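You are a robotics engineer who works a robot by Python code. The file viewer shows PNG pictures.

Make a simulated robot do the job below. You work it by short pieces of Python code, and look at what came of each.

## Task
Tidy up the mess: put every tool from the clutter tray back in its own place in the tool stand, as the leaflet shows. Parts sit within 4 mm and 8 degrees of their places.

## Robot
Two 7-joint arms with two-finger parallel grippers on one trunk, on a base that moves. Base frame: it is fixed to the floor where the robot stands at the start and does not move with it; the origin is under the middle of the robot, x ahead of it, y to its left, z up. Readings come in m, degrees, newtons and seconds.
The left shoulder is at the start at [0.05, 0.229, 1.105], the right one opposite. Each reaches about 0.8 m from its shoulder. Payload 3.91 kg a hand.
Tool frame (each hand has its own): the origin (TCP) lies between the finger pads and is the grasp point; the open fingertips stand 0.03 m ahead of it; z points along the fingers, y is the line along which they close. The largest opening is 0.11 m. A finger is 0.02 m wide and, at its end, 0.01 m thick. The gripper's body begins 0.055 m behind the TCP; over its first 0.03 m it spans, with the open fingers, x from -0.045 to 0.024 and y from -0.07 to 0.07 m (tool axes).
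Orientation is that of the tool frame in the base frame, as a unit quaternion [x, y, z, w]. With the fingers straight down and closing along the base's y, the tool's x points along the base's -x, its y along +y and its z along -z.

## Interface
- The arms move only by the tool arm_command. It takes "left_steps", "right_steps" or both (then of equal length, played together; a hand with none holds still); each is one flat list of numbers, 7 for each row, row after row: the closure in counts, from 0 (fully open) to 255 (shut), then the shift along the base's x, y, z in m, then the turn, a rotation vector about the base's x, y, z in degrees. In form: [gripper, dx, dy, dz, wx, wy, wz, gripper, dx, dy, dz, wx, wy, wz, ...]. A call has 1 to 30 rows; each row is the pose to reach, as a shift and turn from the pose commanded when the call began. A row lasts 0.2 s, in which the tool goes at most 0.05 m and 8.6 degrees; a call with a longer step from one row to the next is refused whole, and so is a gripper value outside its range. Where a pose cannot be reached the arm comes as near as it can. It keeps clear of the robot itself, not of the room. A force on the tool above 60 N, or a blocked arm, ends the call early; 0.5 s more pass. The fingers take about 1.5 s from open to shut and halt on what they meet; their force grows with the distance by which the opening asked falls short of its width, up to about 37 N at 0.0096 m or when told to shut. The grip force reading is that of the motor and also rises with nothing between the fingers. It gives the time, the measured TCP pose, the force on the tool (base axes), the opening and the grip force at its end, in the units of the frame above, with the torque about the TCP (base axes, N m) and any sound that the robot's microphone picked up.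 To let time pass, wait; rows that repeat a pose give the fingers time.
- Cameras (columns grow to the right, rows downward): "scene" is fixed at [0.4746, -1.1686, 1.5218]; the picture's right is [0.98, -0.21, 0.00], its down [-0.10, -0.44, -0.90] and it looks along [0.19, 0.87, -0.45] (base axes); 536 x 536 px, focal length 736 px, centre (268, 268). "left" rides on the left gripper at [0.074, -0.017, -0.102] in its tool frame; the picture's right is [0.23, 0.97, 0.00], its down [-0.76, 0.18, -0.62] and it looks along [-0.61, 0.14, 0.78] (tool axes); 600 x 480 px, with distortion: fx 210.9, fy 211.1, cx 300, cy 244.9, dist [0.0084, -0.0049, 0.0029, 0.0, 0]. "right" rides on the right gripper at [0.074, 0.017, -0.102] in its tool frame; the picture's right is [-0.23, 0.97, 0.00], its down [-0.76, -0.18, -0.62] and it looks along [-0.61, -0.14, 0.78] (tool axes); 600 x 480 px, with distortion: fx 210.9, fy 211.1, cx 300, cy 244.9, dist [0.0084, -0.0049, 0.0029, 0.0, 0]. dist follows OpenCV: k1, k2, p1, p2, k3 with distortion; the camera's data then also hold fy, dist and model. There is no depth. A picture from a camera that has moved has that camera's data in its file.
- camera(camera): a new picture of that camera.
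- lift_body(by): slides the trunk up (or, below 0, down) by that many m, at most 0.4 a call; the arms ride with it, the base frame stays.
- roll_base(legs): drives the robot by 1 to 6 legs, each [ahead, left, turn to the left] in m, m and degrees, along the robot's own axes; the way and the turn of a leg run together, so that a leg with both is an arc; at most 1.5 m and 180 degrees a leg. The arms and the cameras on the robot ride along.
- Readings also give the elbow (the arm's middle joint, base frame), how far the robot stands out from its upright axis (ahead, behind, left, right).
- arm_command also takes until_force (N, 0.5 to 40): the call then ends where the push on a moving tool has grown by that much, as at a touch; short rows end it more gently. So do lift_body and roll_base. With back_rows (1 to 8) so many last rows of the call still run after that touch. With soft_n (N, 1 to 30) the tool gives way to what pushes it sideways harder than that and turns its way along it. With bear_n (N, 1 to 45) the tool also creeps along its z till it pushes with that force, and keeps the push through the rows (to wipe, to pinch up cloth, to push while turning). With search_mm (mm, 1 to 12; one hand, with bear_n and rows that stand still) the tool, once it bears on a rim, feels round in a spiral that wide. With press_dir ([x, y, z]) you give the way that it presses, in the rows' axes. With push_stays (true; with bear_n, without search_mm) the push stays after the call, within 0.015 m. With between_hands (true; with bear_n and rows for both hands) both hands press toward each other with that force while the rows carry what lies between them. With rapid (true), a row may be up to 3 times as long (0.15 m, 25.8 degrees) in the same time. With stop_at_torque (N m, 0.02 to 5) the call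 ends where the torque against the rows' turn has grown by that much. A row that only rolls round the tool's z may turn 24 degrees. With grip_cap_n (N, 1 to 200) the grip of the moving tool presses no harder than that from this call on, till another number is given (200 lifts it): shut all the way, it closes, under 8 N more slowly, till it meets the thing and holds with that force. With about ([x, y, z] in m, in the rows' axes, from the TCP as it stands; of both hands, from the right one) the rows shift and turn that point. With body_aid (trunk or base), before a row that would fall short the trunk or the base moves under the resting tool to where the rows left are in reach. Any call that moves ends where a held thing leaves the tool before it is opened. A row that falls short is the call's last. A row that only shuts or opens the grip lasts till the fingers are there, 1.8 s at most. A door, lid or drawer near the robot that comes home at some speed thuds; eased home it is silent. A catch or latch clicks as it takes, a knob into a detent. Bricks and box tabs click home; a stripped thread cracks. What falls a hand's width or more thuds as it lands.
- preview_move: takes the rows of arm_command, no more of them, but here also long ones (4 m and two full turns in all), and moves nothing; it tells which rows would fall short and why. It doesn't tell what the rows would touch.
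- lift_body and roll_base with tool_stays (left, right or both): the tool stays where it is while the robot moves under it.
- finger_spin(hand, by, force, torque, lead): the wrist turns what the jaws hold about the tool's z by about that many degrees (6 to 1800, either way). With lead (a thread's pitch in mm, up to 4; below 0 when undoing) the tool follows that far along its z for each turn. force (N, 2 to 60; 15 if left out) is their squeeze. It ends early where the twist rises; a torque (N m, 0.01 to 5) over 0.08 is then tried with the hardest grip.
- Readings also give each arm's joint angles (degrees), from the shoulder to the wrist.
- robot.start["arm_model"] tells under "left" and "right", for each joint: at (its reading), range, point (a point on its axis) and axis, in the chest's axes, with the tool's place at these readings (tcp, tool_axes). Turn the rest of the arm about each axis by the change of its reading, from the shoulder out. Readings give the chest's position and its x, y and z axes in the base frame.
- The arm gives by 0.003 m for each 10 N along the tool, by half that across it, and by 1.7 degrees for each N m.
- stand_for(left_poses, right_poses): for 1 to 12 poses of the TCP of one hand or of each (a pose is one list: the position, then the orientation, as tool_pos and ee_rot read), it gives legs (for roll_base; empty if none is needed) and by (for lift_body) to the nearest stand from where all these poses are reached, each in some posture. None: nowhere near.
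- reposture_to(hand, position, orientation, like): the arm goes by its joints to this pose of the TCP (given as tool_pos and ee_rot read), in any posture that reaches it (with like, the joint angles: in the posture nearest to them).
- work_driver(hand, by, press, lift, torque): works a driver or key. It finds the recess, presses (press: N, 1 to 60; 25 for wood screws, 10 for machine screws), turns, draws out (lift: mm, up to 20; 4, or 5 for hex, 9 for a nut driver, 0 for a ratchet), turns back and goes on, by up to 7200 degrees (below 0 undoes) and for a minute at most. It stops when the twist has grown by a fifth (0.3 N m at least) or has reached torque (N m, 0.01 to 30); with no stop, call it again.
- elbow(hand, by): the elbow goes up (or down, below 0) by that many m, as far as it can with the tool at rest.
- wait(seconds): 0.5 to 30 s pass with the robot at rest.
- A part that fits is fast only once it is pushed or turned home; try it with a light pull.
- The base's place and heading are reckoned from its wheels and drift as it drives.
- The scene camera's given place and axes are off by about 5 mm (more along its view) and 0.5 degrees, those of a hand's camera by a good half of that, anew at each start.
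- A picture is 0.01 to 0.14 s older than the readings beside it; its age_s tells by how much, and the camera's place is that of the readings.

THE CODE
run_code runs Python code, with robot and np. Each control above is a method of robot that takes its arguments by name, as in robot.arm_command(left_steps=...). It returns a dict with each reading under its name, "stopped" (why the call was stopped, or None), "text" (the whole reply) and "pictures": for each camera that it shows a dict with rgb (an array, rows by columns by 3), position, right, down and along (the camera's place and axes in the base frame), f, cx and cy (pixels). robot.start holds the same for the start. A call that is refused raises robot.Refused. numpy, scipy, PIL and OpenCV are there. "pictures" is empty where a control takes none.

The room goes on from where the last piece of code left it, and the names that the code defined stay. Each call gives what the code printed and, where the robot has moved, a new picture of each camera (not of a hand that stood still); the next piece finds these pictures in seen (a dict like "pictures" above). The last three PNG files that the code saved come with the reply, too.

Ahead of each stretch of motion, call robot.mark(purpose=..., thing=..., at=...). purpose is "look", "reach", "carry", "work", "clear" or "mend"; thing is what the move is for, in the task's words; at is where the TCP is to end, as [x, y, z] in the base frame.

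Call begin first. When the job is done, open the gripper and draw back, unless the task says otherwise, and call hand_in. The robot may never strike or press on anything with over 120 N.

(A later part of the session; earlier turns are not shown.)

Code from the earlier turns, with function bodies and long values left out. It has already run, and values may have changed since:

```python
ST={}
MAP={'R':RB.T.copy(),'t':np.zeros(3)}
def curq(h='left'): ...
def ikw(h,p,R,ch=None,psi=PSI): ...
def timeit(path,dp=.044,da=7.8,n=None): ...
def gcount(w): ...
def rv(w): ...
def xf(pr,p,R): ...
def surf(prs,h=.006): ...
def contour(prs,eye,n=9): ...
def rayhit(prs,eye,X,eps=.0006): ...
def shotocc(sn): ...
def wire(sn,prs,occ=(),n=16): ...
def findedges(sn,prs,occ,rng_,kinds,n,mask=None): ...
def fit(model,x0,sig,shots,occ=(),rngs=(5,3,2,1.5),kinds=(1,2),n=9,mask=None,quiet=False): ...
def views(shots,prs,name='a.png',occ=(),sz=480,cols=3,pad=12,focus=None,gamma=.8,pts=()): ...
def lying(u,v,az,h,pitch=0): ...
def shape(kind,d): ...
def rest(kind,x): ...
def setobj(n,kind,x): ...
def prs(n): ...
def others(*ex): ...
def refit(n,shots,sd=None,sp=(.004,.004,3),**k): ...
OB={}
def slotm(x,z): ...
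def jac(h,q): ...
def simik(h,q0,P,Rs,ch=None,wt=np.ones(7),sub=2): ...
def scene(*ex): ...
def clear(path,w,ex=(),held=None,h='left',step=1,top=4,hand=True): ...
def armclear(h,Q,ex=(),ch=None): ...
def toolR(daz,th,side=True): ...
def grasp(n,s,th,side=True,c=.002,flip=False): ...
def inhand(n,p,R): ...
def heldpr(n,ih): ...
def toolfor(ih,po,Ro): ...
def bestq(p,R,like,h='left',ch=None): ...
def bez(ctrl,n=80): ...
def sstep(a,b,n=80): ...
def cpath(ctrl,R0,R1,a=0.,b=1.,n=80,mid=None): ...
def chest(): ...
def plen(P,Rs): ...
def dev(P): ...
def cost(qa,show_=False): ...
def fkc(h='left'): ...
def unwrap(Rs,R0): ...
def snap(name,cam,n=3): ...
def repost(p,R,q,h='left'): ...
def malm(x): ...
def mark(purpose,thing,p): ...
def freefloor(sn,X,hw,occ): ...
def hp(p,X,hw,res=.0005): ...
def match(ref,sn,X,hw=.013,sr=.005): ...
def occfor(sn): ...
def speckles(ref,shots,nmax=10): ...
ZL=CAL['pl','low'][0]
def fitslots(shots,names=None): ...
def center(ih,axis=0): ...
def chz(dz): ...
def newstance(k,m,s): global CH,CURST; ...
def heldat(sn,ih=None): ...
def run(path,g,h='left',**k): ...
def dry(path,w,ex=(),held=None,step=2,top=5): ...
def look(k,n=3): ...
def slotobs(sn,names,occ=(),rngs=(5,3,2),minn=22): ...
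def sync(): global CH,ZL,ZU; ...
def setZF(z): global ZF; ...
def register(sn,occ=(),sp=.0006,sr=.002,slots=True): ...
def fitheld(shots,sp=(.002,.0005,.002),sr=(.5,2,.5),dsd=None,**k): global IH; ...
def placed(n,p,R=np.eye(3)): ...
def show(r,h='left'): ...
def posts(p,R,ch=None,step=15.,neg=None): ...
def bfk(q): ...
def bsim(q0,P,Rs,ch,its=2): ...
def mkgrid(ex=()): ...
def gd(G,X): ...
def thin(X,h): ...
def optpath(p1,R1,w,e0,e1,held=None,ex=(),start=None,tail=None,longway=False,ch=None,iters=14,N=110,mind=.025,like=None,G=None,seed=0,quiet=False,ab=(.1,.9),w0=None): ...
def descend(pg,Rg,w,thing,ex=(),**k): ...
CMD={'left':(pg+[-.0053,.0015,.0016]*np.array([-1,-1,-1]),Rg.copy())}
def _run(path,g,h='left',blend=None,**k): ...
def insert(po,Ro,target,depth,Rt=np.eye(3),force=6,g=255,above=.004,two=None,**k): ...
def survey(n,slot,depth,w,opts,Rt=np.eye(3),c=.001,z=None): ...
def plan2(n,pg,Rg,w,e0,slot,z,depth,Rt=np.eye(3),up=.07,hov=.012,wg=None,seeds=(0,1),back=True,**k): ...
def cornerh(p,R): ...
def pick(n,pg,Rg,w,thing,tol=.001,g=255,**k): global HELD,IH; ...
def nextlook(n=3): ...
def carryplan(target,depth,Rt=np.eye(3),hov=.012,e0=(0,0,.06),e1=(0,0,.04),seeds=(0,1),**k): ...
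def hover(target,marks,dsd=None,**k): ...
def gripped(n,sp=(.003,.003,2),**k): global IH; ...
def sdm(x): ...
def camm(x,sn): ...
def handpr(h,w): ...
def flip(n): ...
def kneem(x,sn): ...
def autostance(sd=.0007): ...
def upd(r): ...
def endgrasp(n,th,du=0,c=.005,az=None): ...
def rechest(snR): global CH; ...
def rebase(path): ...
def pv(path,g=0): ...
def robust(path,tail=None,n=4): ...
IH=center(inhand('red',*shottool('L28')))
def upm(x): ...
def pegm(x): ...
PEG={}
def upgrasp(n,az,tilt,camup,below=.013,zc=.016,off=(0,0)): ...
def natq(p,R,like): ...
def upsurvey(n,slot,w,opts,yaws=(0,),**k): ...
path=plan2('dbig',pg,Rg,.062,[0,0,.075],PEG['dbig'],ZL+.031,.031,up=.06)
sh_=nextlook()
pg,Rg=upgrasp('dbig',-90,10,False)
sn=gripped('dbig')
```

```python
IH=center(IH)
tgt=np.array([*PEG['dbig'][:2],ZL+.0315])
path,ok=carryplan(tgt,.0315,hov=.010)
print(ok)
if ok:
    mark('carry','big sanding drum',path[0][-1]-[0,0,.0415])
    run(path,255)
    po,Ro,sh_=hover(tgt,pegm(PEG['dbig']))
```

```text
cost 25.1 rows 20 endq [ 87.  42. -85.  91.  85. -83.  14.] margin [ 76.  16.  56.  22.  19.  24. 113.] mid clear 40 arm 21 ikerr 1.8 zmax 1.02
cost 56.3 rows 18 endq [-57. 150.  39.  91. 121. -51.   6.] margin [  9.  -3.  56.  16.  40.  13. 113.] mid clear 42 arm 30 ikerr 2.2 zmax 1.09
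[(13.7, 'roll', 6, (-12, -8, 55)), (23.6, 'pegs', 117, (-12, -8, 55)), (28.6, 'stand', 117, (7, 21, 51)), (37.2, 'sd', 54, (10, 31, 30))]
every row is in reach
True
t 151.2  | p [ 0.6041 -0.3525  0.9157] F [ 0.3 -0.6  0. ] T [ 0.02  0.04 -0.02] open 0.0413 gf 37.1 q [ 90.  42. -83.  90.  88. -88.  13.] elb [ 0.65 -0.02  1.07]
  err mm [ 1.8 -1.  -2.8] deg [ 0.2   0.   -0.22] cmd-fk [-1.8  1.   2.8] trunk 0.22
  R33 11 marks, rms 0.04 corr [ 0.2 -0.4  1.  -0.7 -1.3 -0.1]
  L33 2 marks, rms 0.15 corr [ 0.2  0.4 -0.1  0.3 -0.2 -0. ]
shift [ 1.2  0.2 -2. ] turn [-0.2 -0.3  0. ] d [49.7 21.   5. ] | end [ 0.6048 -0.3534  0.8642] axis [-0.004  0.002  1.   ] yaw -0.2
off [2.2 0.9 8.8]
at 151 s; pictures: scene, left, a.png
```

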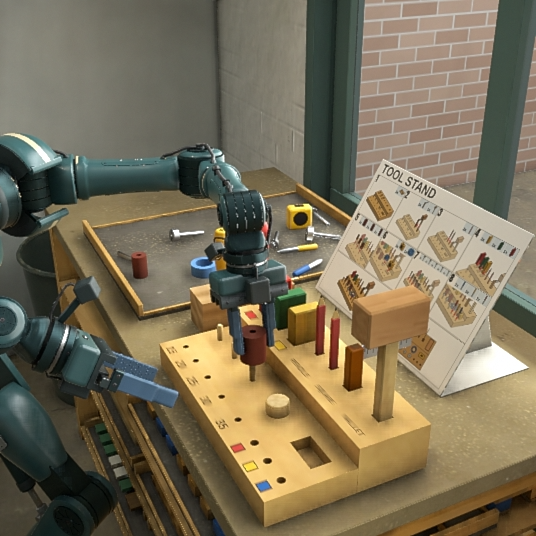

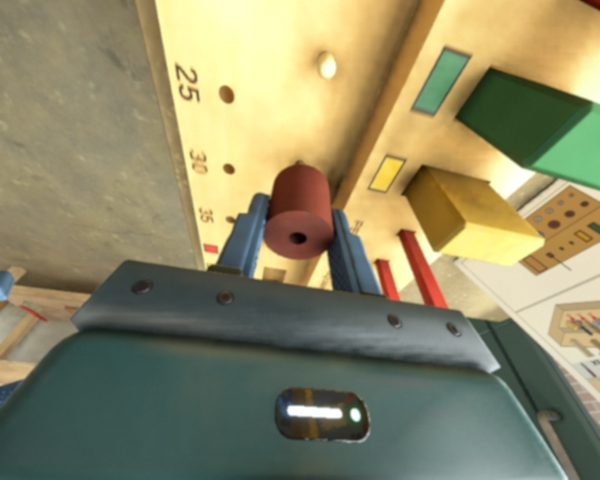

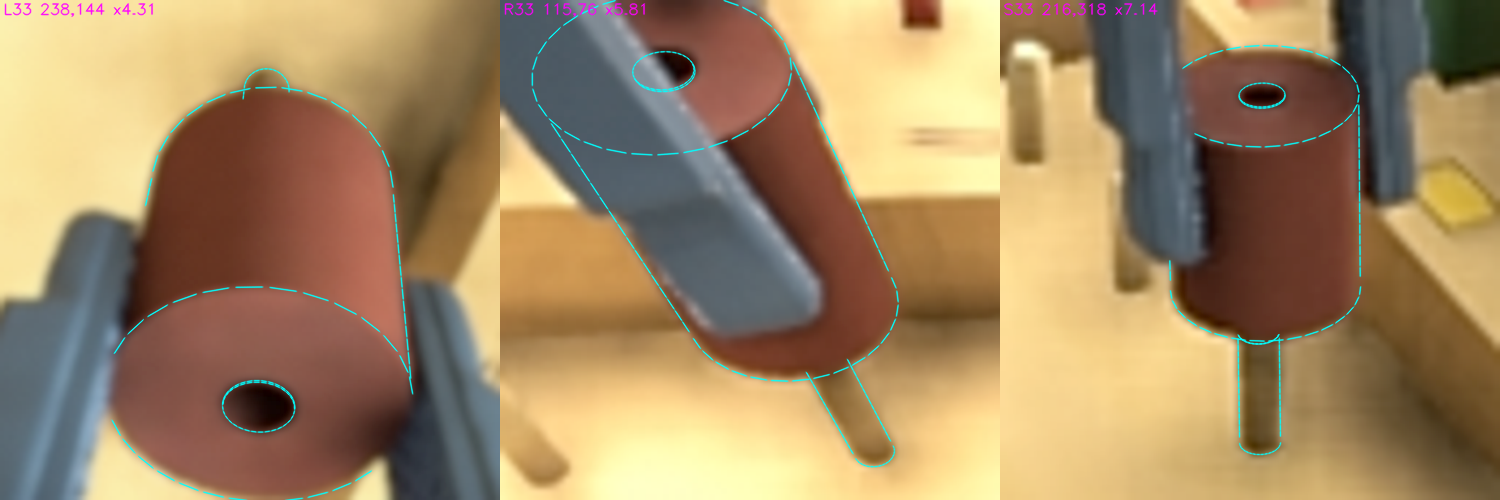

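```python
e=insert(po,Ro,tgt,.0325,force=5,two=True)
sh_=nextlook();register(sh_[1],heldat(sh_[0]));po,Ro=fitheld(sh_);print(((po-[*tgt[:2],ZL])*1e3).round(1))
views(sh_,heldat(sh_[0]),sz=500)
```

```text
err mm [ 0.2  0.6 -0.5] deg [-0.09 -0.19  0.39] cmd-fk [-2.   0.4  3.3] trunk 0.22
  at rim [0.4 0.5 4.5]
t 153.5 STOP: stopped in row 5 (left hand): the force on the tool changed by as much as was asked; the c | p [ 0.6006 -0.3529  0.9039] F [ 0.   0.  -0.1] T [-0.   -0.06 -0.02] open 0.0413 gf 36.5 q [ 88.  42. -83.  90.  87. -86.  13.] elb [ 0.65 -0.03  1.06]
  err mm [ 0.   0.2 31. ] deg [-0.09 -0.13 -0.06] cmd-fk None trunk 0.218
  end rel. to rim [ 0.2  0.1 -1.5]
  R34 11 marks, rms 0.05 corr [ 0.  -0.4 -0.4 -1.4  0.4 -0.7]
shift [-0.4  0.   1.2] turn [-0.   0.7  0. ] d [49.7 21.   5. ] | end [ 0.6026 -0.3548  0.8529] axis [-0.003 -0.011  1.   ] yaw -0.1
[ 0.  -0.6 29. ]
at 153 s; pictures: scene, left, a.png
```

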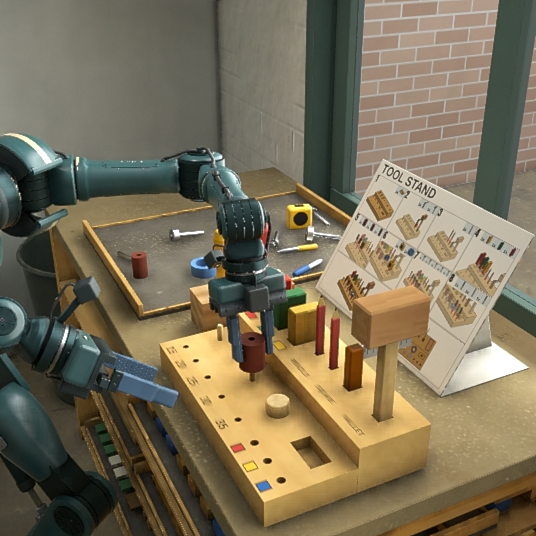

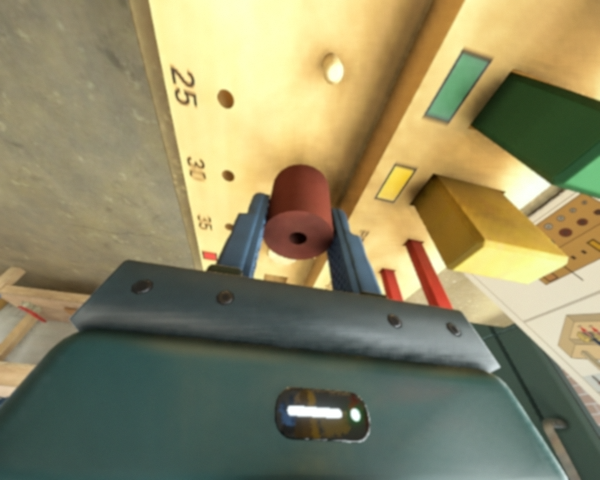

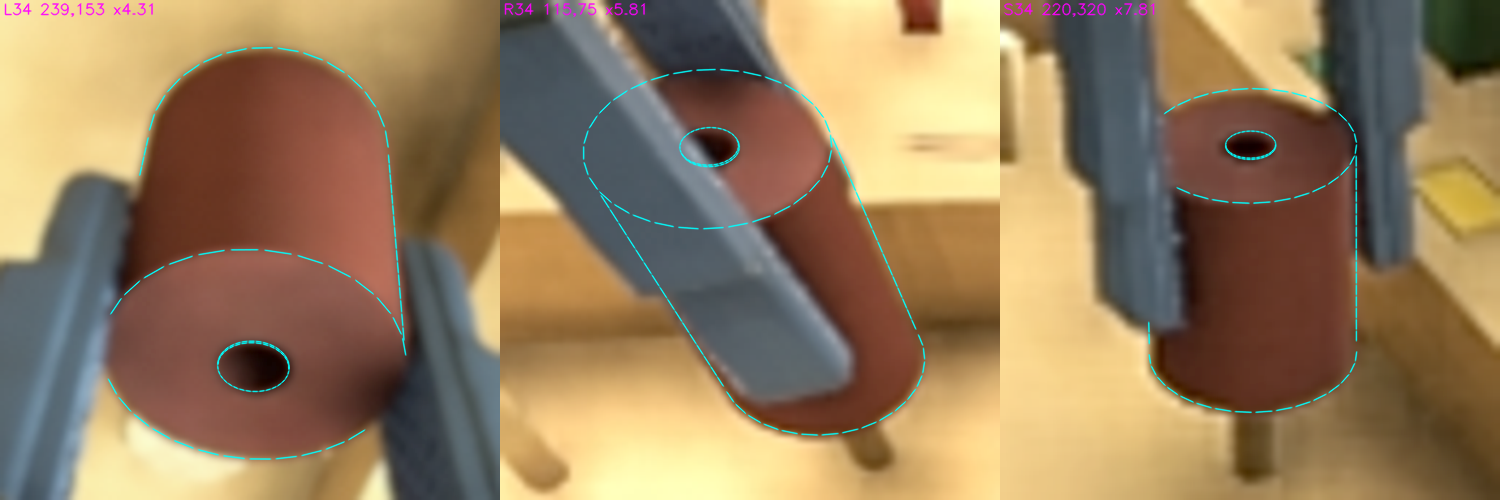

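```python
print(ST['text'][:1500])
for s_ in (sh_[1:],):
    x=fit(pegm,PEG['dbig'],[.001,.001,.0003,0,0,0],s_,occ=heldat(sh_[0]),rngs=(3,2,1.5))
    print(x)
x=fit(pegm,PEG['dmid'],[.001,.001,.0003,.001,.001,.001],[sh_[0],sh_[1]],occ=heldat(sh_[0]),rngs=(3,2,1.5));print(x)
views(sh_,pegm(PEG['dbig'])+pegm(PEG['dmid']),sz=600,occ=heldat(sh_[0]))
```

```text
time_s: 153.5
left_tool_pos: [0.6667, -0.2018, 0.9039]
left_ee_rot: [0.617, 0.782, -0.055, 0.067]
left_force: [0.0, 0.0, -0.1]
left_torque: [0.01, -0.06, -0.02]
left_opening: 0.0413
left_grip_force: 36.5
left_joint angles: [88.4, 41.7, -82.9, 89.9, 86.6, -86.4, 13.3]
left_elbow: [0.6397, 0.125, 1.0586]
right_tool_pos: [0.4952, -0.3707, 0.9701]
right_ee_rot: [0.856, 0.15, 0.484, 0.102]
right_force: [0.3, -1.2, 1.4]
right_torque: [-0.01, 0.0, 0.0]
right_opening: 0.1097
right_grip_force: 0.2
right_joint angles: [81.8, 44.2, -80.2, 117.3, -131.5, 48.3, 23.9]
right_elbow: [0.066, -0.5017, 1.034]
left joints allow a turn about the tool's z of: [180.0, -160.0]
trunk travel left (down, up): [-0.285, 0.218]
robot x, y, heading: [0.1418, 0.0091, -41.8]
stands out: [0.588, 0.295, 0.486, 0.494]
chest position: [0.1382, 0.0113, 1.0646]
chest axes: [[0.7458, -0.6662, -0.0001], [0.6662, 0.7458, -0.0001], [0.0001, 0.0, 1.0]]
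stopped in row 5 (left hand): the force on the tool changed by as much as was asked; the commanded pose now lies on the row's line, as far along as the tool got
fit [ 0.6026 -0.3543  0.0045  0.032   0.0024  0.0023] sd [0.0004 0.0003 0.0002 0.     0.     0.    ] {'R34': (14, 0.15), 'S34': (18, 0.15)}
[ 0.6026 -0.3543  0.0045  0.032   0.0024  0.0023]
fit [ 0.6027 -0.2828  0.005   0.0305  0.0012  0.0016] sd [0.0001 0.0001 0.     0.0003 0.0004 0.0001] {'L34': (60, 0.19), 'R34': (78, 0.37)}
[ 0.6027 -0.2828  0.005   0.0305  0.0012  0.0016]
at 153 s; pictures: a.png
```

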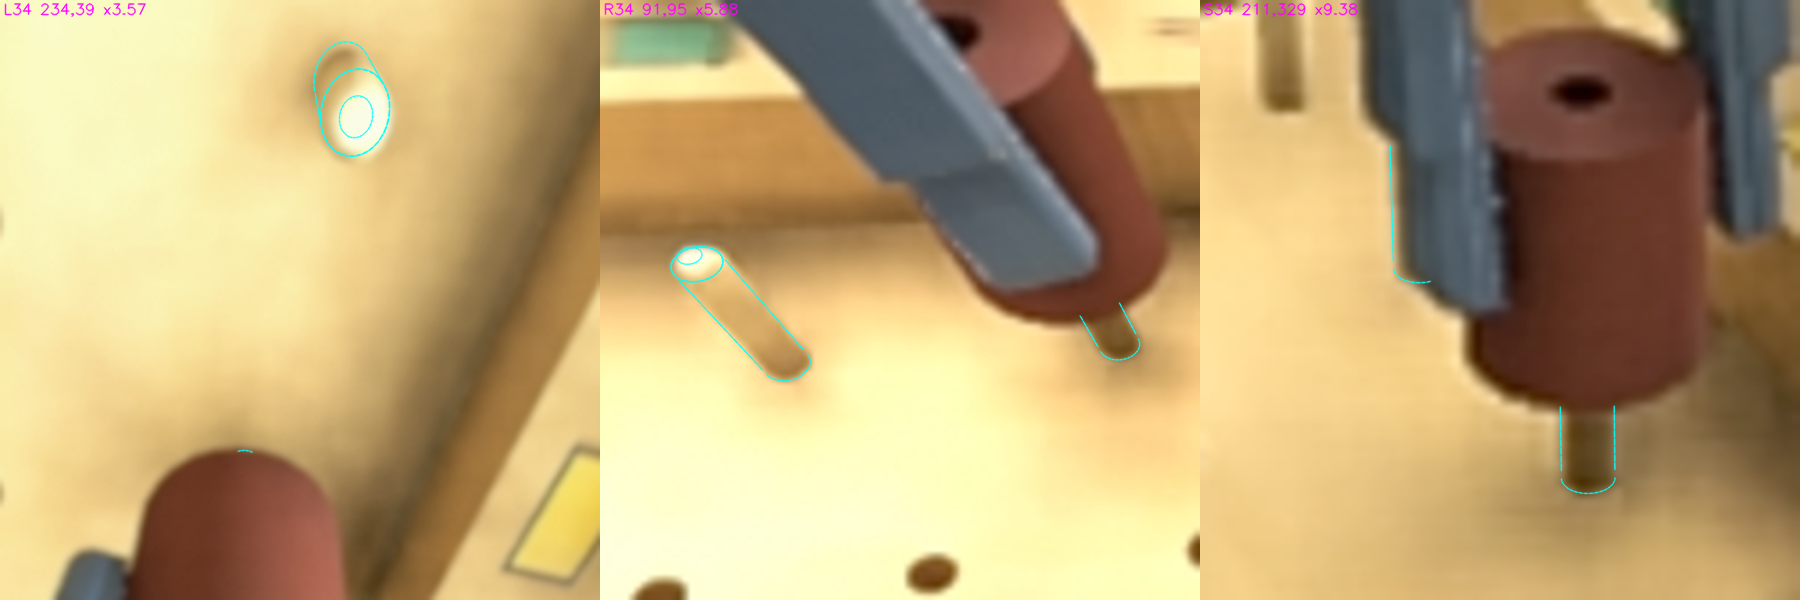

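```python
mark('work','big sanding drum',fkc()[0]-[0,0,.029])
p0,R0=fkc();t0=ST['time_s']
r=upd(robot.arm_command(left_steps=[255,0,0,0,0,0,0],bear_n=8,search_mm=2,press_dir=[0,0,-1]));CMD['left']=None
print(r['text'].split('chest axes')[1][80:]);show(r);print(((fkc()[0]-p0)*1e3).round(1))
sh_=nextlook();register(sh_[1],heldat(sh_[0]));po,Ro=fitheld(sh_);print(((po-[*tgt[:2],ZL])*1e3).round(1))
views(sh_,heldat(sh_[0]),sz=500)
```

```text
t 173.8  | p [ 0.6022 -0.3542  0.8767] F [ 3.9 -3.1  7.2] T [-0.16 -0.25  0.04] open 0.0413 gf 36.7 q [ 83.  42. -81.  90.  83. -85.  13.] elb [ 0.65 -0.03  1.04]
  > the left tool went since the first touch: [0.0, -0.0002, 0.0]
[  0.6  -0.4 -27.9]
  R35 11 marks, rms 0.05 corr [ 0.  -0.3 -0.4 -1.4  0.3 -0.6]
shift [-0.  -0.1 -0.2] turn [ 0.3 -0.4 -0.1] d [49.7 21.   5. ] | end [ 0.6028 -0.3554  0.8252] axis [ 0.002 -0.005  1.   ] yaw -0.4
[ 0.3 -1.2  1.3]
at 174 s; pictures: scene, left, a.png
```

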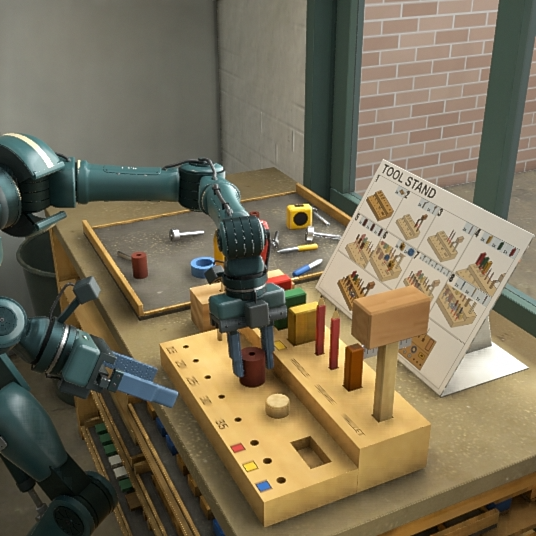

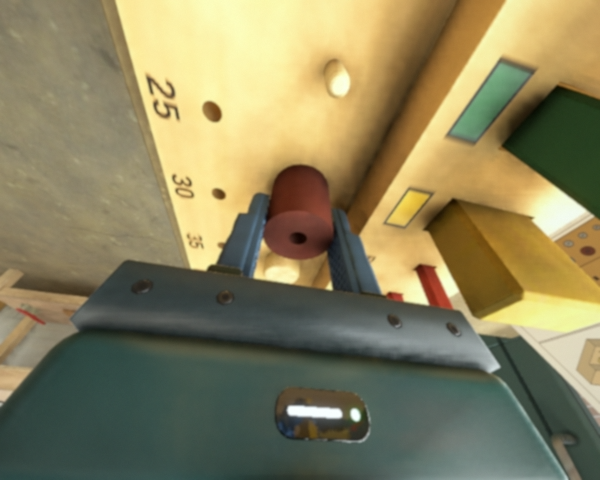

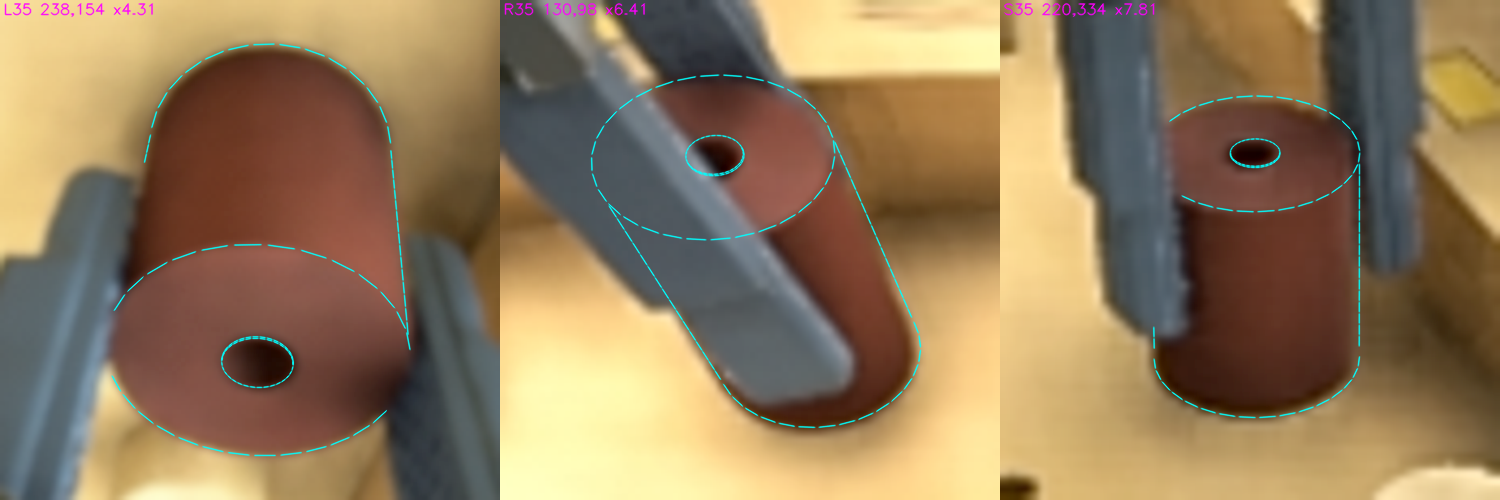

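```python
placed('dbig',[*PEG['dbig'][:2],ZL]);HELD=None
import itertools
def natm(p,R,like=None):
    q,m=natq(p,R,curq() if like is None else like);return q,m
rows=[]
for az in range(-180,180,20):
    s=''
    for t,cu in [(0,False),(15,False),(30,False),(45,False),(15,True),(30,True),(45,True)]:
        p,R=upgrasp('dmid',az,t,cu);q,m,E=ikw('left',p,R)
        a=natq(p,R,curq())[1];b=natq(p+[0,0,.06],R,curq())[1]
        s+='  %3d/%3d(%3d)'%(a,b,m.max() if len(m) else -1)
    print('%4d'%az,s)
```

```text
-180     0/  0(  0)   10/  9( 10)   19/ 15( 21)   20/ 18( 32)   10/  9( 10)   19/ 15( 21)   20/ 18( 32)
-160     0/  0(  0)    8/  6( 11)   14/ 10( 22)   20/ 16( 33)    8/  6( 11)   14/ 10( 22)   21/ 16( 33)
-140     0/  0(  0)    4/  2( 11)    9/  4( 22)   16/  9( 33)    4/  2( 11)    9/  4( 22)   16/  9( 31)
-120     0/  0(  0)    1/ -1(  9)    5/ -1( 19)    9/  1( 29)    1/ -1(  9)    5/ -1( 19)    9/  2( 29)
-100     0/  0(  0)    0/ -1(  7)    1/ -1( 15)    1/  8( 24)    0/ -1(  7)    1/ -1( 15)    1/  7( 24)
 -80     0/  0(  0)   -1/ -1(  4)    3/ -1(  9)    9/  7( 16)   -1/ -1(  4)    7/ -1(  9)   16/  9( 16)
 -60     0/  0(  0)   -1/ -1(  0)    0/ -1(  3)    3/  0(  8)   -1/ -1(  0)    3/ -1(  3)    8/  5(  8)
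 -40     0/  0(  0)   -1/ -1( -1)   -1/ -1( -1)   -1/ -1( -1)   -1/ -1( -1)   -1/ -1( -1)   -1/ -1( -1)
 -20     0/  0(  0)   -1/ -1( -1)   -1/ -1( -1)   -1/ -1( -1)   -1/ -1( -1)   -1/ -1( -1)   -1/ -1( -1)
   0     0/  0(  0)   -1/ -1( -1)   -1/ -1( -1)   -1/ -1( -1)   -1/ -1( -1)   -1/ -1( -1)   -1/ -1( -1)
  20     0/  0(  0)   -1/ -1( -1)   -1/ -1( -1)   -1/ -1( -1)   -1/ -1( -1)   -1/ -1( -1)   -1/ -1( -1)
  40     0/  0(  0)   -1/ -1( -1)   -1/ -1( -1)   -1/ -1( -1)   -1/ -1( -1)   -1/ -1( -1)   -1/ -1( -1)
  60     0/  0(  0)   -1/ -1( -1)   -1/ -1( -1)   -1/ -1( -1)   -1/ -1( -1)   -1/ -1( -1)   -1/ -1( -1)
  80     0/  0(  0)   -1/ -1( -1)   -1/ -1( -1)   -1/ -1( -1)   -1/ -1( -1)   -1/ -1( -1)   -1/ -1( -1)
 100     0/  0(  0)   -1/ -1( -1)   -1/  0(  2)    3/  0(  7)   -1/ -1( -1)    2/  0(  2)    7/  3(  7)
 120     0/ -1(  0)   -1/ -1(  3)    5/  3(  8)    9/  7( 15)    3/  2(  3)    8/  7(  8)   15/ 11( 15)
 140     0/  0(  0)    6/  6(  6)   14/ 13( 14)   14/ 12( 23)    6/  6(  6)   14/ 13( 14)   17/ 19( 23)
 160     0/  0(  0)    9/  8(  9)   18/ 17( 18)   20/ 17( 29)    9/  8(  9)   18/ 17( 18)   20/ 17( 29)
at 174 s; pictures: none, as the robot has not moved
```

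```python
upsurvey('dmid',[*PEG['dmid'][:2],ZL],.05,[(180,25,False),(180,30,False),(180,30,True),(-160,30,False),(-160,35,False),(-160,35,True)],yaws=(45,70,90))
```

```text
dmid 180 25 False m12 (16.0, 'b15') [  68  130  -92  126  110  -83 -135]  | yaw 45 m32 (3.6, 'green') [ 77  61 -77 100 101 -75 -43] | yaw 70 m34 (10.1, 'green') [ 83  65 -84 110  91 -66 -11] | yaw 90 m28 (12.6, 'stand') [ 82  65 -84 116  79 -66  17]
dmid 180 30 False m14 (16.5, 'b15') [  74  128  -96  122  111  -90 -135]  | yaw 45 m36 (-0.5, 'green') [ 75  63 -75 100 105 -71 -47] | yaw 70 m32 (10.0, 'stand') [ 80  68 -82 111  92 -60 -13] | yaw 90 m25 (11.7, 'stand') [ 79  68 -83 118  77 -61  17]
dmid 180 30 True m14 (16.5, 'b15') [ 74 128 -96 122 111 -90  45]  | yaw 45 m36 (0.8, 'green') [ 82  63 -84 100 108 -68 132] | yaw 70 m4 (9.9, 'green') [ 80  68 -82 111  92 -60 167] | yaw 90 m8 (11.7, 'stand') [  97   68 -104  118   80  -54 -161]
dmid -160 30 False m10 (16.4, 'rim') [  66  132  -95  121  120  -78 -127]  | yaw 45 m34 (6.1, 'green') [ 80  67 -83 109  96 -61 -21] | yaw 70 m25 (11.7, 'stand') [ 79  68 -83 118  77 -61  17] | yaw 90 m21 (9.2, 'stand') [ 81  65 -84 122  64 -68  47]
dmid -160 35 False m11 (16.4, 'rim') [  62  130  -95  117  125  -79 -131]  | yaw 45 m34 (5.8, 'green') [ 76  70 -80 110  98 -56 -24] | yaw 70 m23 (10.7, 'stand') [ 75  71 -80 120  74 -55  18] | yaw 90 m18 (9.1, 'stand') [ 77  67 -83 125  58 -64  49]
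dmid -160 35 True m11 (16.4, 'rim') [ 62 130 -95 117 125 -79  49]  | yaw 45 m15 (5.5, 'green') [ 86  70 -91 110 101 -53 155] | yaw 70 m9 (10.7, 'stand') [  96   70 -104  120   76  -48 -160] | yaw 90 m18 (9.1, 'stand') [  77   67  -83  125   58  -64 -131]
at 174 s; pictures: none, as the robot has not moved
```

```python
pg,Rg=upgrasp('dmid',180,28,False);Rt=Rz(np.array(80.))
path=plan2('dmid',pg,Rg,.052,[0,0,.06],PEG['dmid'],ZL+.031,.031,Rt=Rt,up=.055,wg=.032)
print(path[0][::10].round(3).tolist())
```

```text
cost 27.6 rows 17 endq [  78.  129.  -97.  124.  108.  -91. -133.] margin [80. 15. 50. 14. 35. 12. 39.] mid clear 41 arm 12 ikerr 1.0 zmax 0.99
cost 27.2 rows 17 endq [  79.  129.  -97.  124.  108.  -91. -133.] margin [82. 15. 50. 13. 39. 12. 39.] mid clear 28 arm 12 ikerr 1.1 zmax 0.97
[(3.8, 'dbig', 6, (3, 26, 30)), (9.1, 'stand', 0, (10, 36, 16)), (21.1, 'pegs', 0, (3, -26, 23)), (23.0, 'yellow', 0, (24, 60, -55))]
every row is in reach
cost 20.6 rows 17 endq [ 79.  67. -81. 114.  85. -62.   2.] margin [82. 17. 50. 14. 34. 17. 39.] mid clear 38 arm 20 ikerr 0.7 zmax 0.99
[[0.603, -0.355, 0.876], [0.597, -0.349, 0.92], [0.583, -0.331, 0.938], [0.567, -0.3, 0.948], [0.553, -0.257, 0.959], [0.544, -0.207, 0.97], [0.539, -0.157, 0.972], [0.538, -0.11, 0.963], [0.542, -0.062, 0.949], [0.549, -0.003, 0.936], [0.56, 0.068, 0.928], [0.57, 0.127, 0.916]]
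at 174 s; pictures: scene
```

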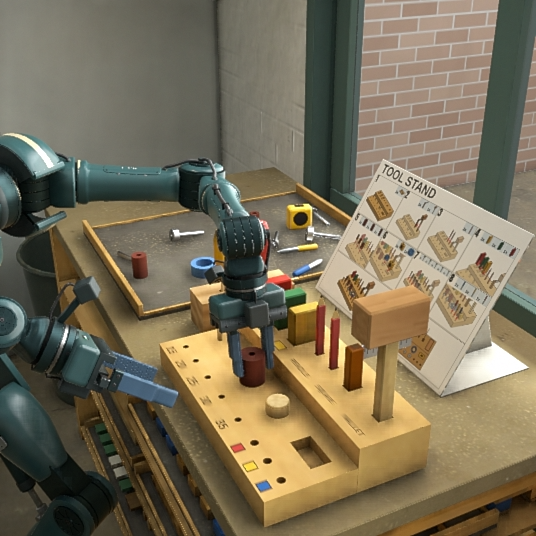

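```python
Pn,Rn=timeit(path);Q=simik('left',curq(),Pn,Rn)
Q=Q[0] if isinstance(Q,tuple) else Q
for i in range(0,len(Q),2): print(i,Q[i].round(),armclear('left',Q[i:i+1]))
```

```text
0 [ 85.  42. -80.  90.  84. -87.  13.] [(20, 'sd'), (111, 'red')]
2 [ 87.  48. -76. 100.  90. -89.   9.] [(45, 'sd'), (146, 'red')]
4 [ 85.  58. -71. 111.  97. -84.  -3.] [(62, 'sd'), (168, 'red')]
6 [ 82.  71. -66. 121. 108. -82. -20.] [(92, 'sd'), (163, 'dmid')]
8 [ 79.  86. -63. 128. 120. -85. -42.] [(117, 'sd'), (169, 'dmid')]
10 [ 76. 100. -66. 131. 125. -89. -69.] [(111, 'sd'), (187, 'dmid')]
12 [ 76. 115. -72. 131. 125. -95. -97.] [(135, 'sd'), (211, 'dmid')]
14 [  77.  127.  -79.  128.  120. -101. -122.] [(187, 'sd'), (211, 'dmid')]
16 [  77.  132.  -86.  125.  115.  -99. -132.] [(193, 'dmid'), (209, 'roll')]
at 174 s; pictures: none, as the robot has not moved
```

```python
mark('clear','big sanding drum',path[0][-1])
g=gcount(.052);r=run(path,g,gstart=g)
sh_=nextlook()
refit('dmid',sh_[:1],sd=[0,0,0])
views([sh_[0],sh_[1],sh_[2]],prs('dmid'),sz=500,name='a.png');register(sh_[1]);views([sh_[1],sh_[2]],prs('dbig'),sz=500,cols=2,name='b.png')
```

```text
t 178.5  | p [0.5709 0.151  0.8908] F [ 0.3 -0.1  0.2] T [ 0.02 -0.    0.03] open 0.0522 gf 0.0 q [  74.  132.  -85.  125.  115.  -98. -131.] elb [0.45 0.36 1.12]
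  err mm [-2.7  1.7 -1.5] deg [ 0.59 -0.12  0.88] cmd-fk [ 2.7 -1.7  1.5] trunk 0.218
fit [0.5653 0.1502 0.     0.05   0.0159 0.005 ] sd [0.0001 0.0001 0.     0.     0.     0.    ] {'L36': (67, 0.2)}
Traceback (most recent call last):
  File "code127", line 5, in <module>
    views([sh_[0],sh_[1],sh_[2]],prs('dmid'),sz=500,name='a.png');register(sh_[1]);views([sh_[1],sh_[2]],prs('dbig'),sz=500,cols=2,name='b.png')
    ~~~~~^^^^^^^^^^^^^^^^^^^^^^^^^^^^^^^^^^^^^^^^^^^^^^^^^^^^^^^^
ValueError: zero-size array to reduction operation minimum which has no identity
at 178 s; pictures: scene, left
```

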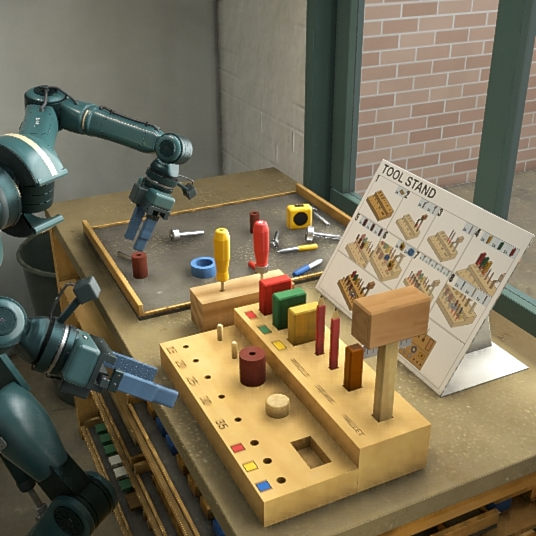

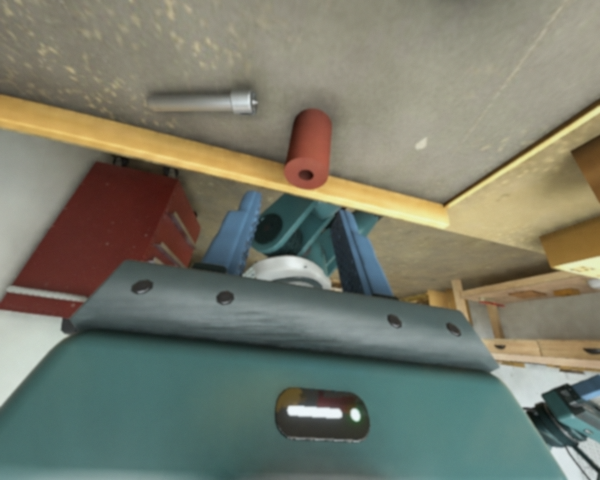

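```python
register(sh_[1])
def upd_m(n): return lambda x: xf(shape(OB[n]['kind'],OB[n]['d']),x[:3],rv(np.radians(x[3:6]))@OB[n]['R'])
x=fit(upd_m('dbig'),[*OB['dbig']['p'],0,0,0],[.002,.002,.002,1,1,0],sh_[1:],occ=others('dbig'),rngs=(3,2,1.5));print(((x[:3]-[*PEG['dbig'][:2],ZL])*1e3).round(1))
views(sh_[1:],upd_m('dbig')(x),sz=500,cols=2,name='b.png')
pg,Rg=upgrasp('dmid',180,28,False)
pick('dmid',pg,Rg,.052,'middle sanding drum',tol=.003)
sn=gripped('dmid')
views([sn],prs('dmid'),sz=600,cols=1)
```

```text
R36 11 marks, rms 0.05 corr [ 0.4  0.2 -0.9 -1.4  0.2  0.8]
fit [ 0.6034 -0.354   0.8244  0.0299 -0.1794  0.    ] sd [0.0003 0.0003 0.0002 0.3332 0.3583 0.    ] {'R36': (70, 0.12), 'S36': (70, 0.19)}
[0.9 0.3 0.5]
[(9.9, 'dmid', 36, (10, 26, 30)), (16.6, 'b15', 76, (10, -36, 30)), (26.7, 'rim', 76, (-10, -36, 30))]

  err mm [ 0.3  1.8 -1.5] deg [ 0.48 -0.36  0.47] cmd-fk [ 1.1 -2.6  2.3] trunk 0.218
  corner above floor 18.4 F [ 0.3  0.9 -0.2]
t 180.6  | p [0.5732 0.1504 0.8369] F [ 0.   0.  -0.4] T [ 0.03  0.02 -0.03] open 0.0312 gf 36.9 q [  74.  129.  -96.  124.  109.  -88. -133.] elb [0.47 0.35 1.11]
  err mm [-0.1 -0.9 -0.4] deg [-0.   -0.03 -0.17] cmd-fk [ 1.2 -1.8  2.6] trunk 0.218
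  corner above floor 18.0
fit [0.5627 0.1489 0.     0.05   0.0159 0.005 ] sd [0.0002 0.0001 0.     0.     0.     0.    ] {'L37': (48, 0.29)}
in hand [0.0137 0.0008 0.0484]
at 181 s; pictures: scene, left, b.png, a.png
```

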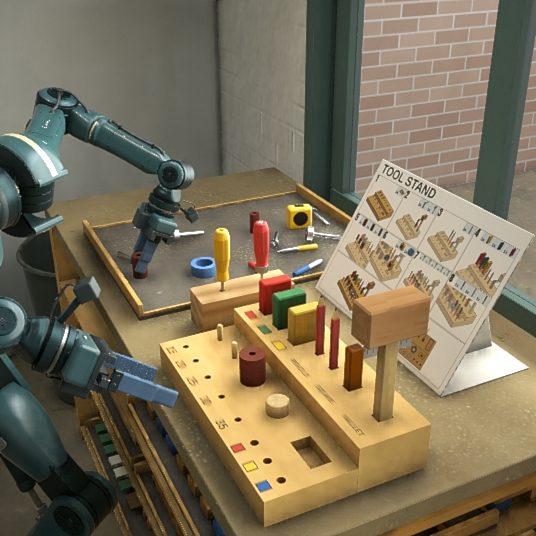

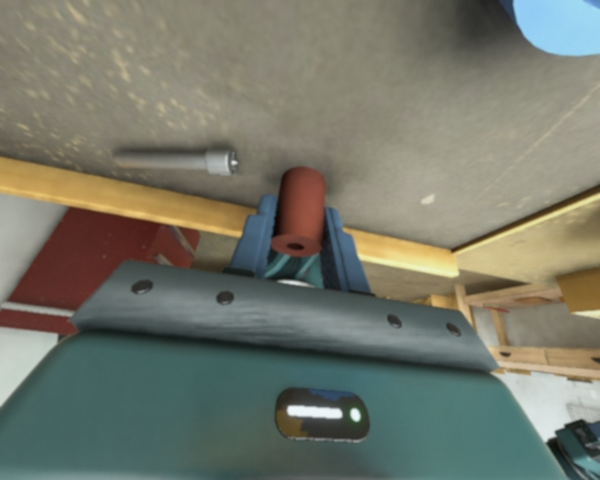

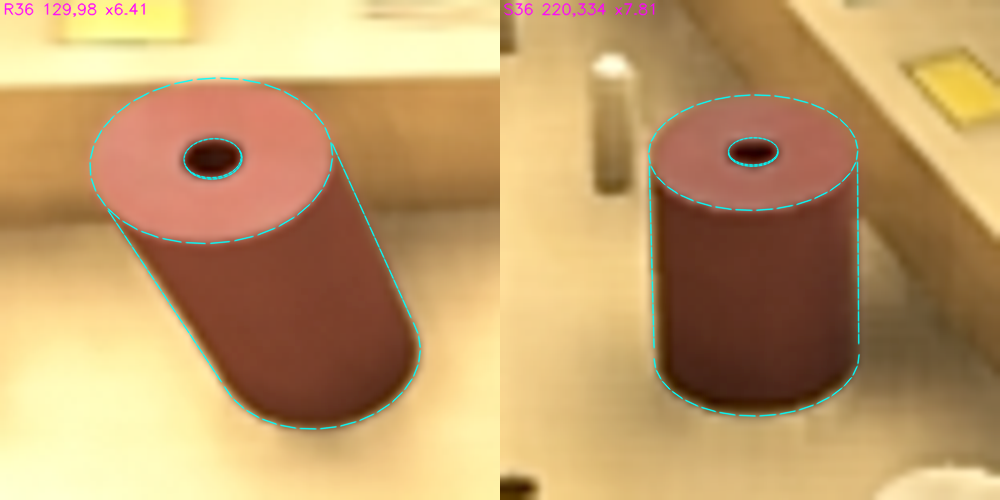

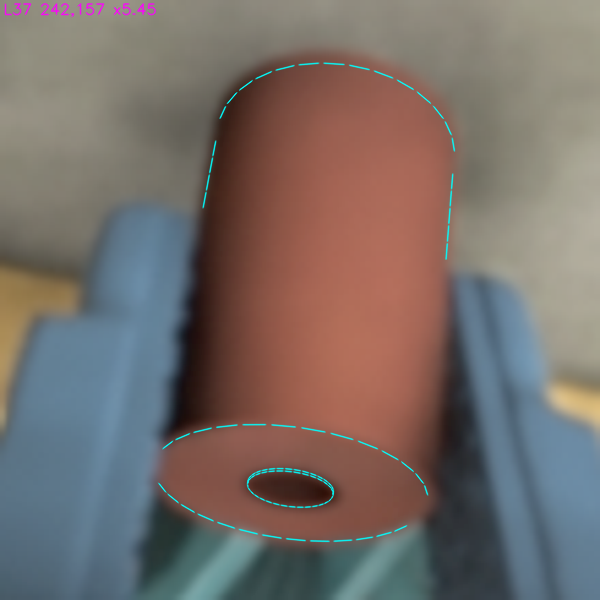

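```python
IH=center(IH,1);po,Ro=fitheld([sn],sp=(.002,.0004,.003),sr=(.3,1,.3));print(IH[0])
tgt=np.array([*PEG['dmid'][:2],ZL+.031])
path,ok=carryplan(tgt,.031,Rt=Rt,hov=.010)
print(ok)
if ok:
    mark('carry','middle sanding drum',path[0][-1]-[0,0,.041])
    run(path,255)
    po,Ro,sh_=hover(tgt,pegm(PEG['dmid']))
```

```text
shift [ 2.3  0.1 -3. ] turn [-0.1 -0.   0. ] d [50.  15.9  5. ] | end [0.5661 0.1495 0.7891] axis [ 0.001 -0.007  1.   ] yaw 0.3
[0.016  0.0001 0.0454]
cost 22.4 rows 17 endq [ 74.  66. -76. 114.  83. -65.   2.] margin [87. 17. 51. 13. 33. 21. 39.] mid clear 33 arm 15 ikerr 0.8 zmax 0.98
cost 22.0 rows 16 endq [ 76.  66. -78. 114.  84. -64.   2.] margin [86. 17. 51. 14. 34. 21. 39.] mid clear 33 arm 16 ikerr 0.7 zmax 0.97
[(20.2, 'pegs', 117, (9, 14, 49)), (23.5, 'b15', 0, (10, -26, 30)), (26.1, 'rim', 3, (2, 0, 53)), (32.6, 'sd', 48, (24, 60, -75))]
every row is in reach
True
t 184.3  | p [ 0.6015 -0.2731  0.9086] F [-0.4  0.1  0. ] T [ 0.01  0.03 -0.02] open 0.0312 gf 36.7 q [ 80.  66. -75. 115.  86. -70.   4.] elb [0.66 0.11 1.04]
  err mm [-2.4  1.5 -3.9] deg [ 0.59 -0.62  0.61] cmd-fk [ 2.4 -1.5  3.9] trunk 0.218
  R38 11 marks, rms 0.05 corr [ 0.2  0.  -0.3 -0.2  0.2 -0.5]
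  L38 4 marks, rms 0.15 corr [-0.2  0.6 -1.3  2.   0.   0.4]
shift [ 0.4  0.1 -0.5] turn [ 0.1 -0.2 -0. ] d [50.  15.9  5. ] | end [ 0.6005 -0.2791  0.8598] axis [-0.008 -0.009  1.   ] yaw 80.6
off [-1.9  3.1  4.9]
at 184 s; pictures: scene, left, a.png
```

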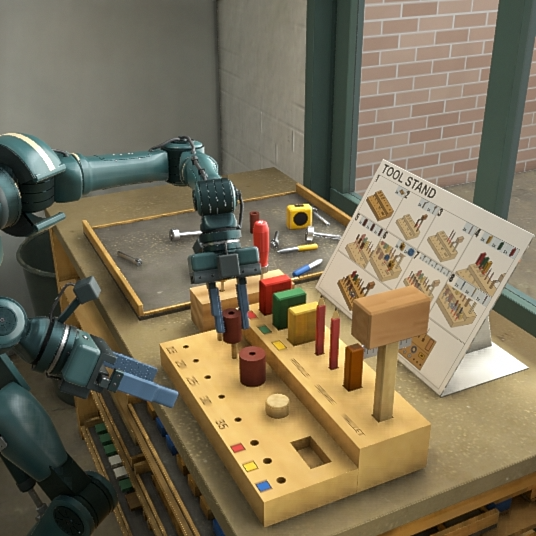

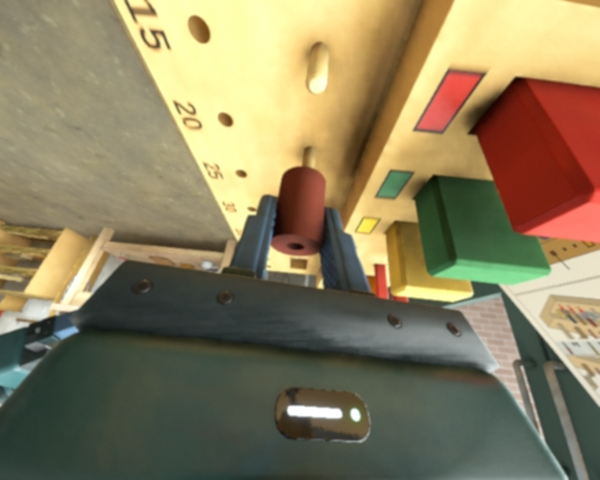

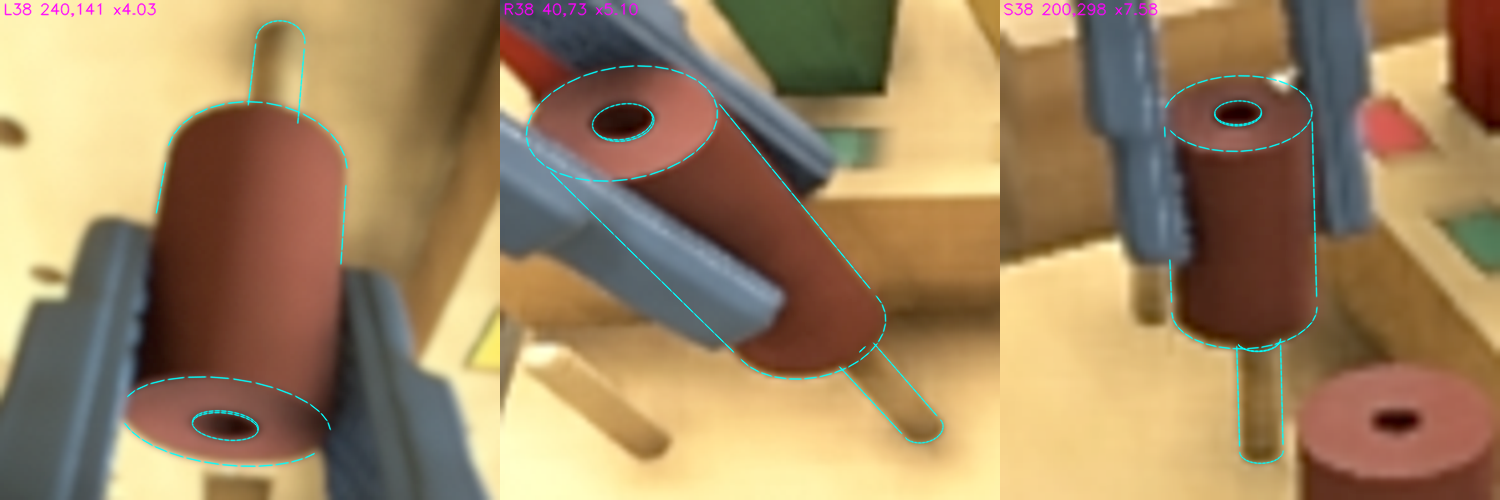

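```python
e=insert(po,Ro,tgt,.0315,Rt=Rt,force=9,two=True,above=.002)
print((MAP['R']@ST['left_force']).round(1))
sh_=nextlook();register(sh_[1],heldat(sh_[0]));po,Ro=fitheld(sh_);print(((po-[*tgt[:2],ZL])*1e3).round(1))
views(sh_,heldat(sh_[0]),sz=500)
```

```text
err mm [ 0.  -0.1 -0.6] deg [-0.05 -0.06  0.1 ] cmd-fk [ 2.4 -1.4  4.5] trunk 0.218
  at rim [ 0.1 -0.1  2.4]
t 187.2  | p [ 0.6028 -0.275   0.874 ] F [ 1.4 -0.2  1.4] T [-0.06  0.    0.02] open 0.0312 gf 36.4 q [ 75.  66. -77. 114.  83. -64.   2.] elb [0.66 0.11 1.03]
  err mm [0.1 0.9 0.1] deg [-0.16 -0.15  0.13] cmd-fk [ 2.2 -2.3  4.4] trunk 0.218
  end rel. to rim [  0.3   0.8 -31.4]
[ 1.4 -0.2  1.4]
  R39 11 marks, rms 0.06 corr [ 0.1 -0.1 -0.3 -0.3  0.3 -0.6]
shift [-0.3 -0.2  0.5] turn [-0.2  0.1  0.1] d [50.  15.9  5. ] | end [ 0.6027 -0.2825  0.8245] axis [-0.006  0.003  1.   ] yaw 80.1
[ 0.3 -0.3  0.6]
at 187 s; pictures: scene, left, a.png
```

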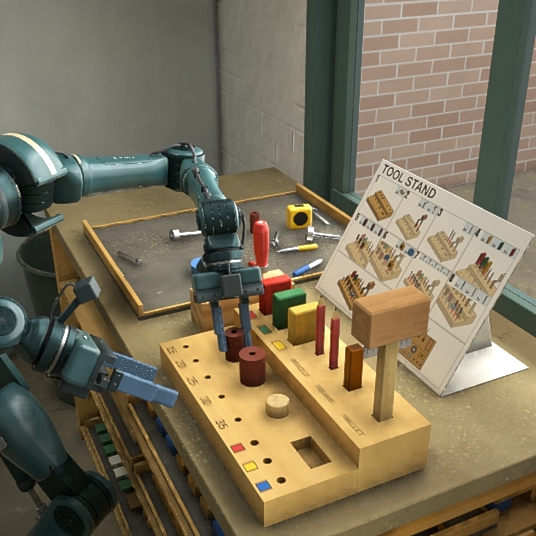

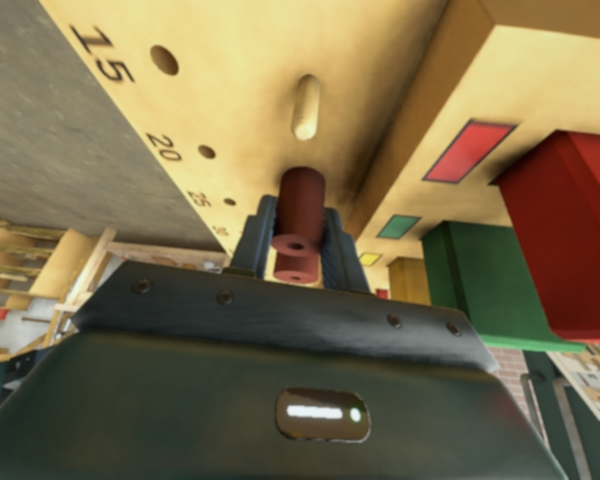

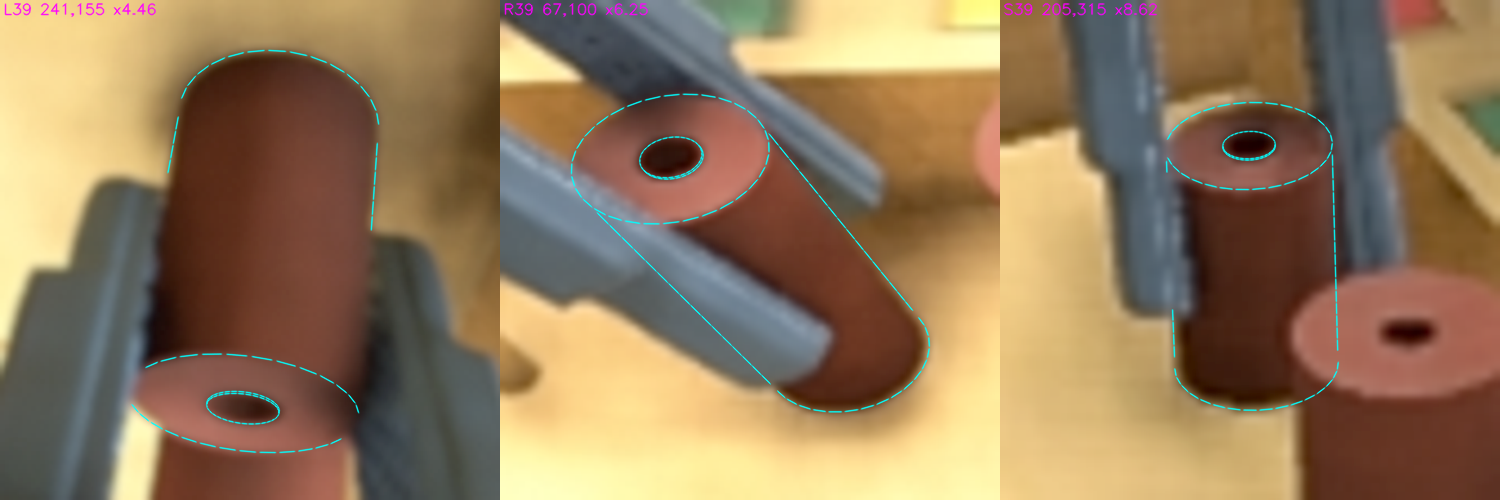

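```python
placed('dmid',[*PEG['dmid'][:2],ZL]);HELD=None
upsurvey('dsm',[*PEG['dsm'][:2],ZL],.042,[(-90,0,False),(-90,10,False),(-90,20,False),(-70,15,False),(-50,15,False),(-110,15,False)],yaws=(0,-25,-45))
```

```text
dsm -90 0 False m18 (27.8, 'b25') [ 73 100 -88  52 101 -81 -84]  | yaw 0 m18 (16.4, 'stand') [ 80  60 -78 112  87 -95  16] | yaw -25 m18 (14.9, 'stand') [ 80  60 -78 112  87 -95  -9] | yaw -45 m18 (17.8, 'stand') [ 80  60 -78 112  87 -95 -29]
dsm -90 10 False m18 (27.6, 'b25') [ 70 100 -89  45 115 -80 -93]  | yaw 0 m21 (16.4, 'stand') [ 77  67 -75 118  84 -85  15] | yaw -25 m21 (4.2, 'sd') [ 77  67 -75 115  89 -85 -13] | yaw -45 m20 (3.2, 'sd') [ 78  66 -75 112  92 -87 -34]
dsm -90 20 False m18 (28.1, 'b25') [  74   97  -97   35  130  -83 -102]  | yaw 0 m21 (16.2, 'stand') [ 80  74 -81 123  83 -72  15] | yaw -25 m27 (-6.3, 'sd') [ 81  74 -81 117  94 -72 -18] | yaw -45 m28 (-3.7, 'sd') [ 72  70 -71 111  98 -79 -41]
dsm -70 15 False m26 (34.7, 'b25') [ 75 104 -94  51 119 -74 -74]  | yaw 0 m21 (13.6, 'stand') [ 74  69 -73 123  77 -83  39] | yaw -25 m24 (15.7, 'stand') [ 73  70 -72 120  84 -80   9] | yaw -45 m26 (-2.7, 'sd') [ 74  70 -72 116  90 -80 -15]
dsm -50 15 False m31 (42.0, 'b25') [ 74 108 -93  59 115 -67 -49]  | yaw 0 m18 (14.6, 'stand') [ 76  66 -75 124  73 -88  62] | yaw -25 m21 (13.9, 'stand') [ 74  69 -73 122  78 -82  33] | yaw -45 m24 (15.7, 'stand') [ 73  70 -72 120  84 -80   9]
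dsm -110 15 False m18 (26.5, 'b25') [  79   92  -97   28  120  -90 -121]  | yaw 0 m26 (6.6, 'sd') [ 74  70 -72 117  89 -80  -9] | yaw -25 m24 (-1.8, 'sd') [ 76  68 -74 112  95 -83 -38] | yaw -45 m20 (15.5, 'dmid') [ 77  66 -75 107  99 -87 -59]
at 187 s; pictures: none, as the robot has not moved
```

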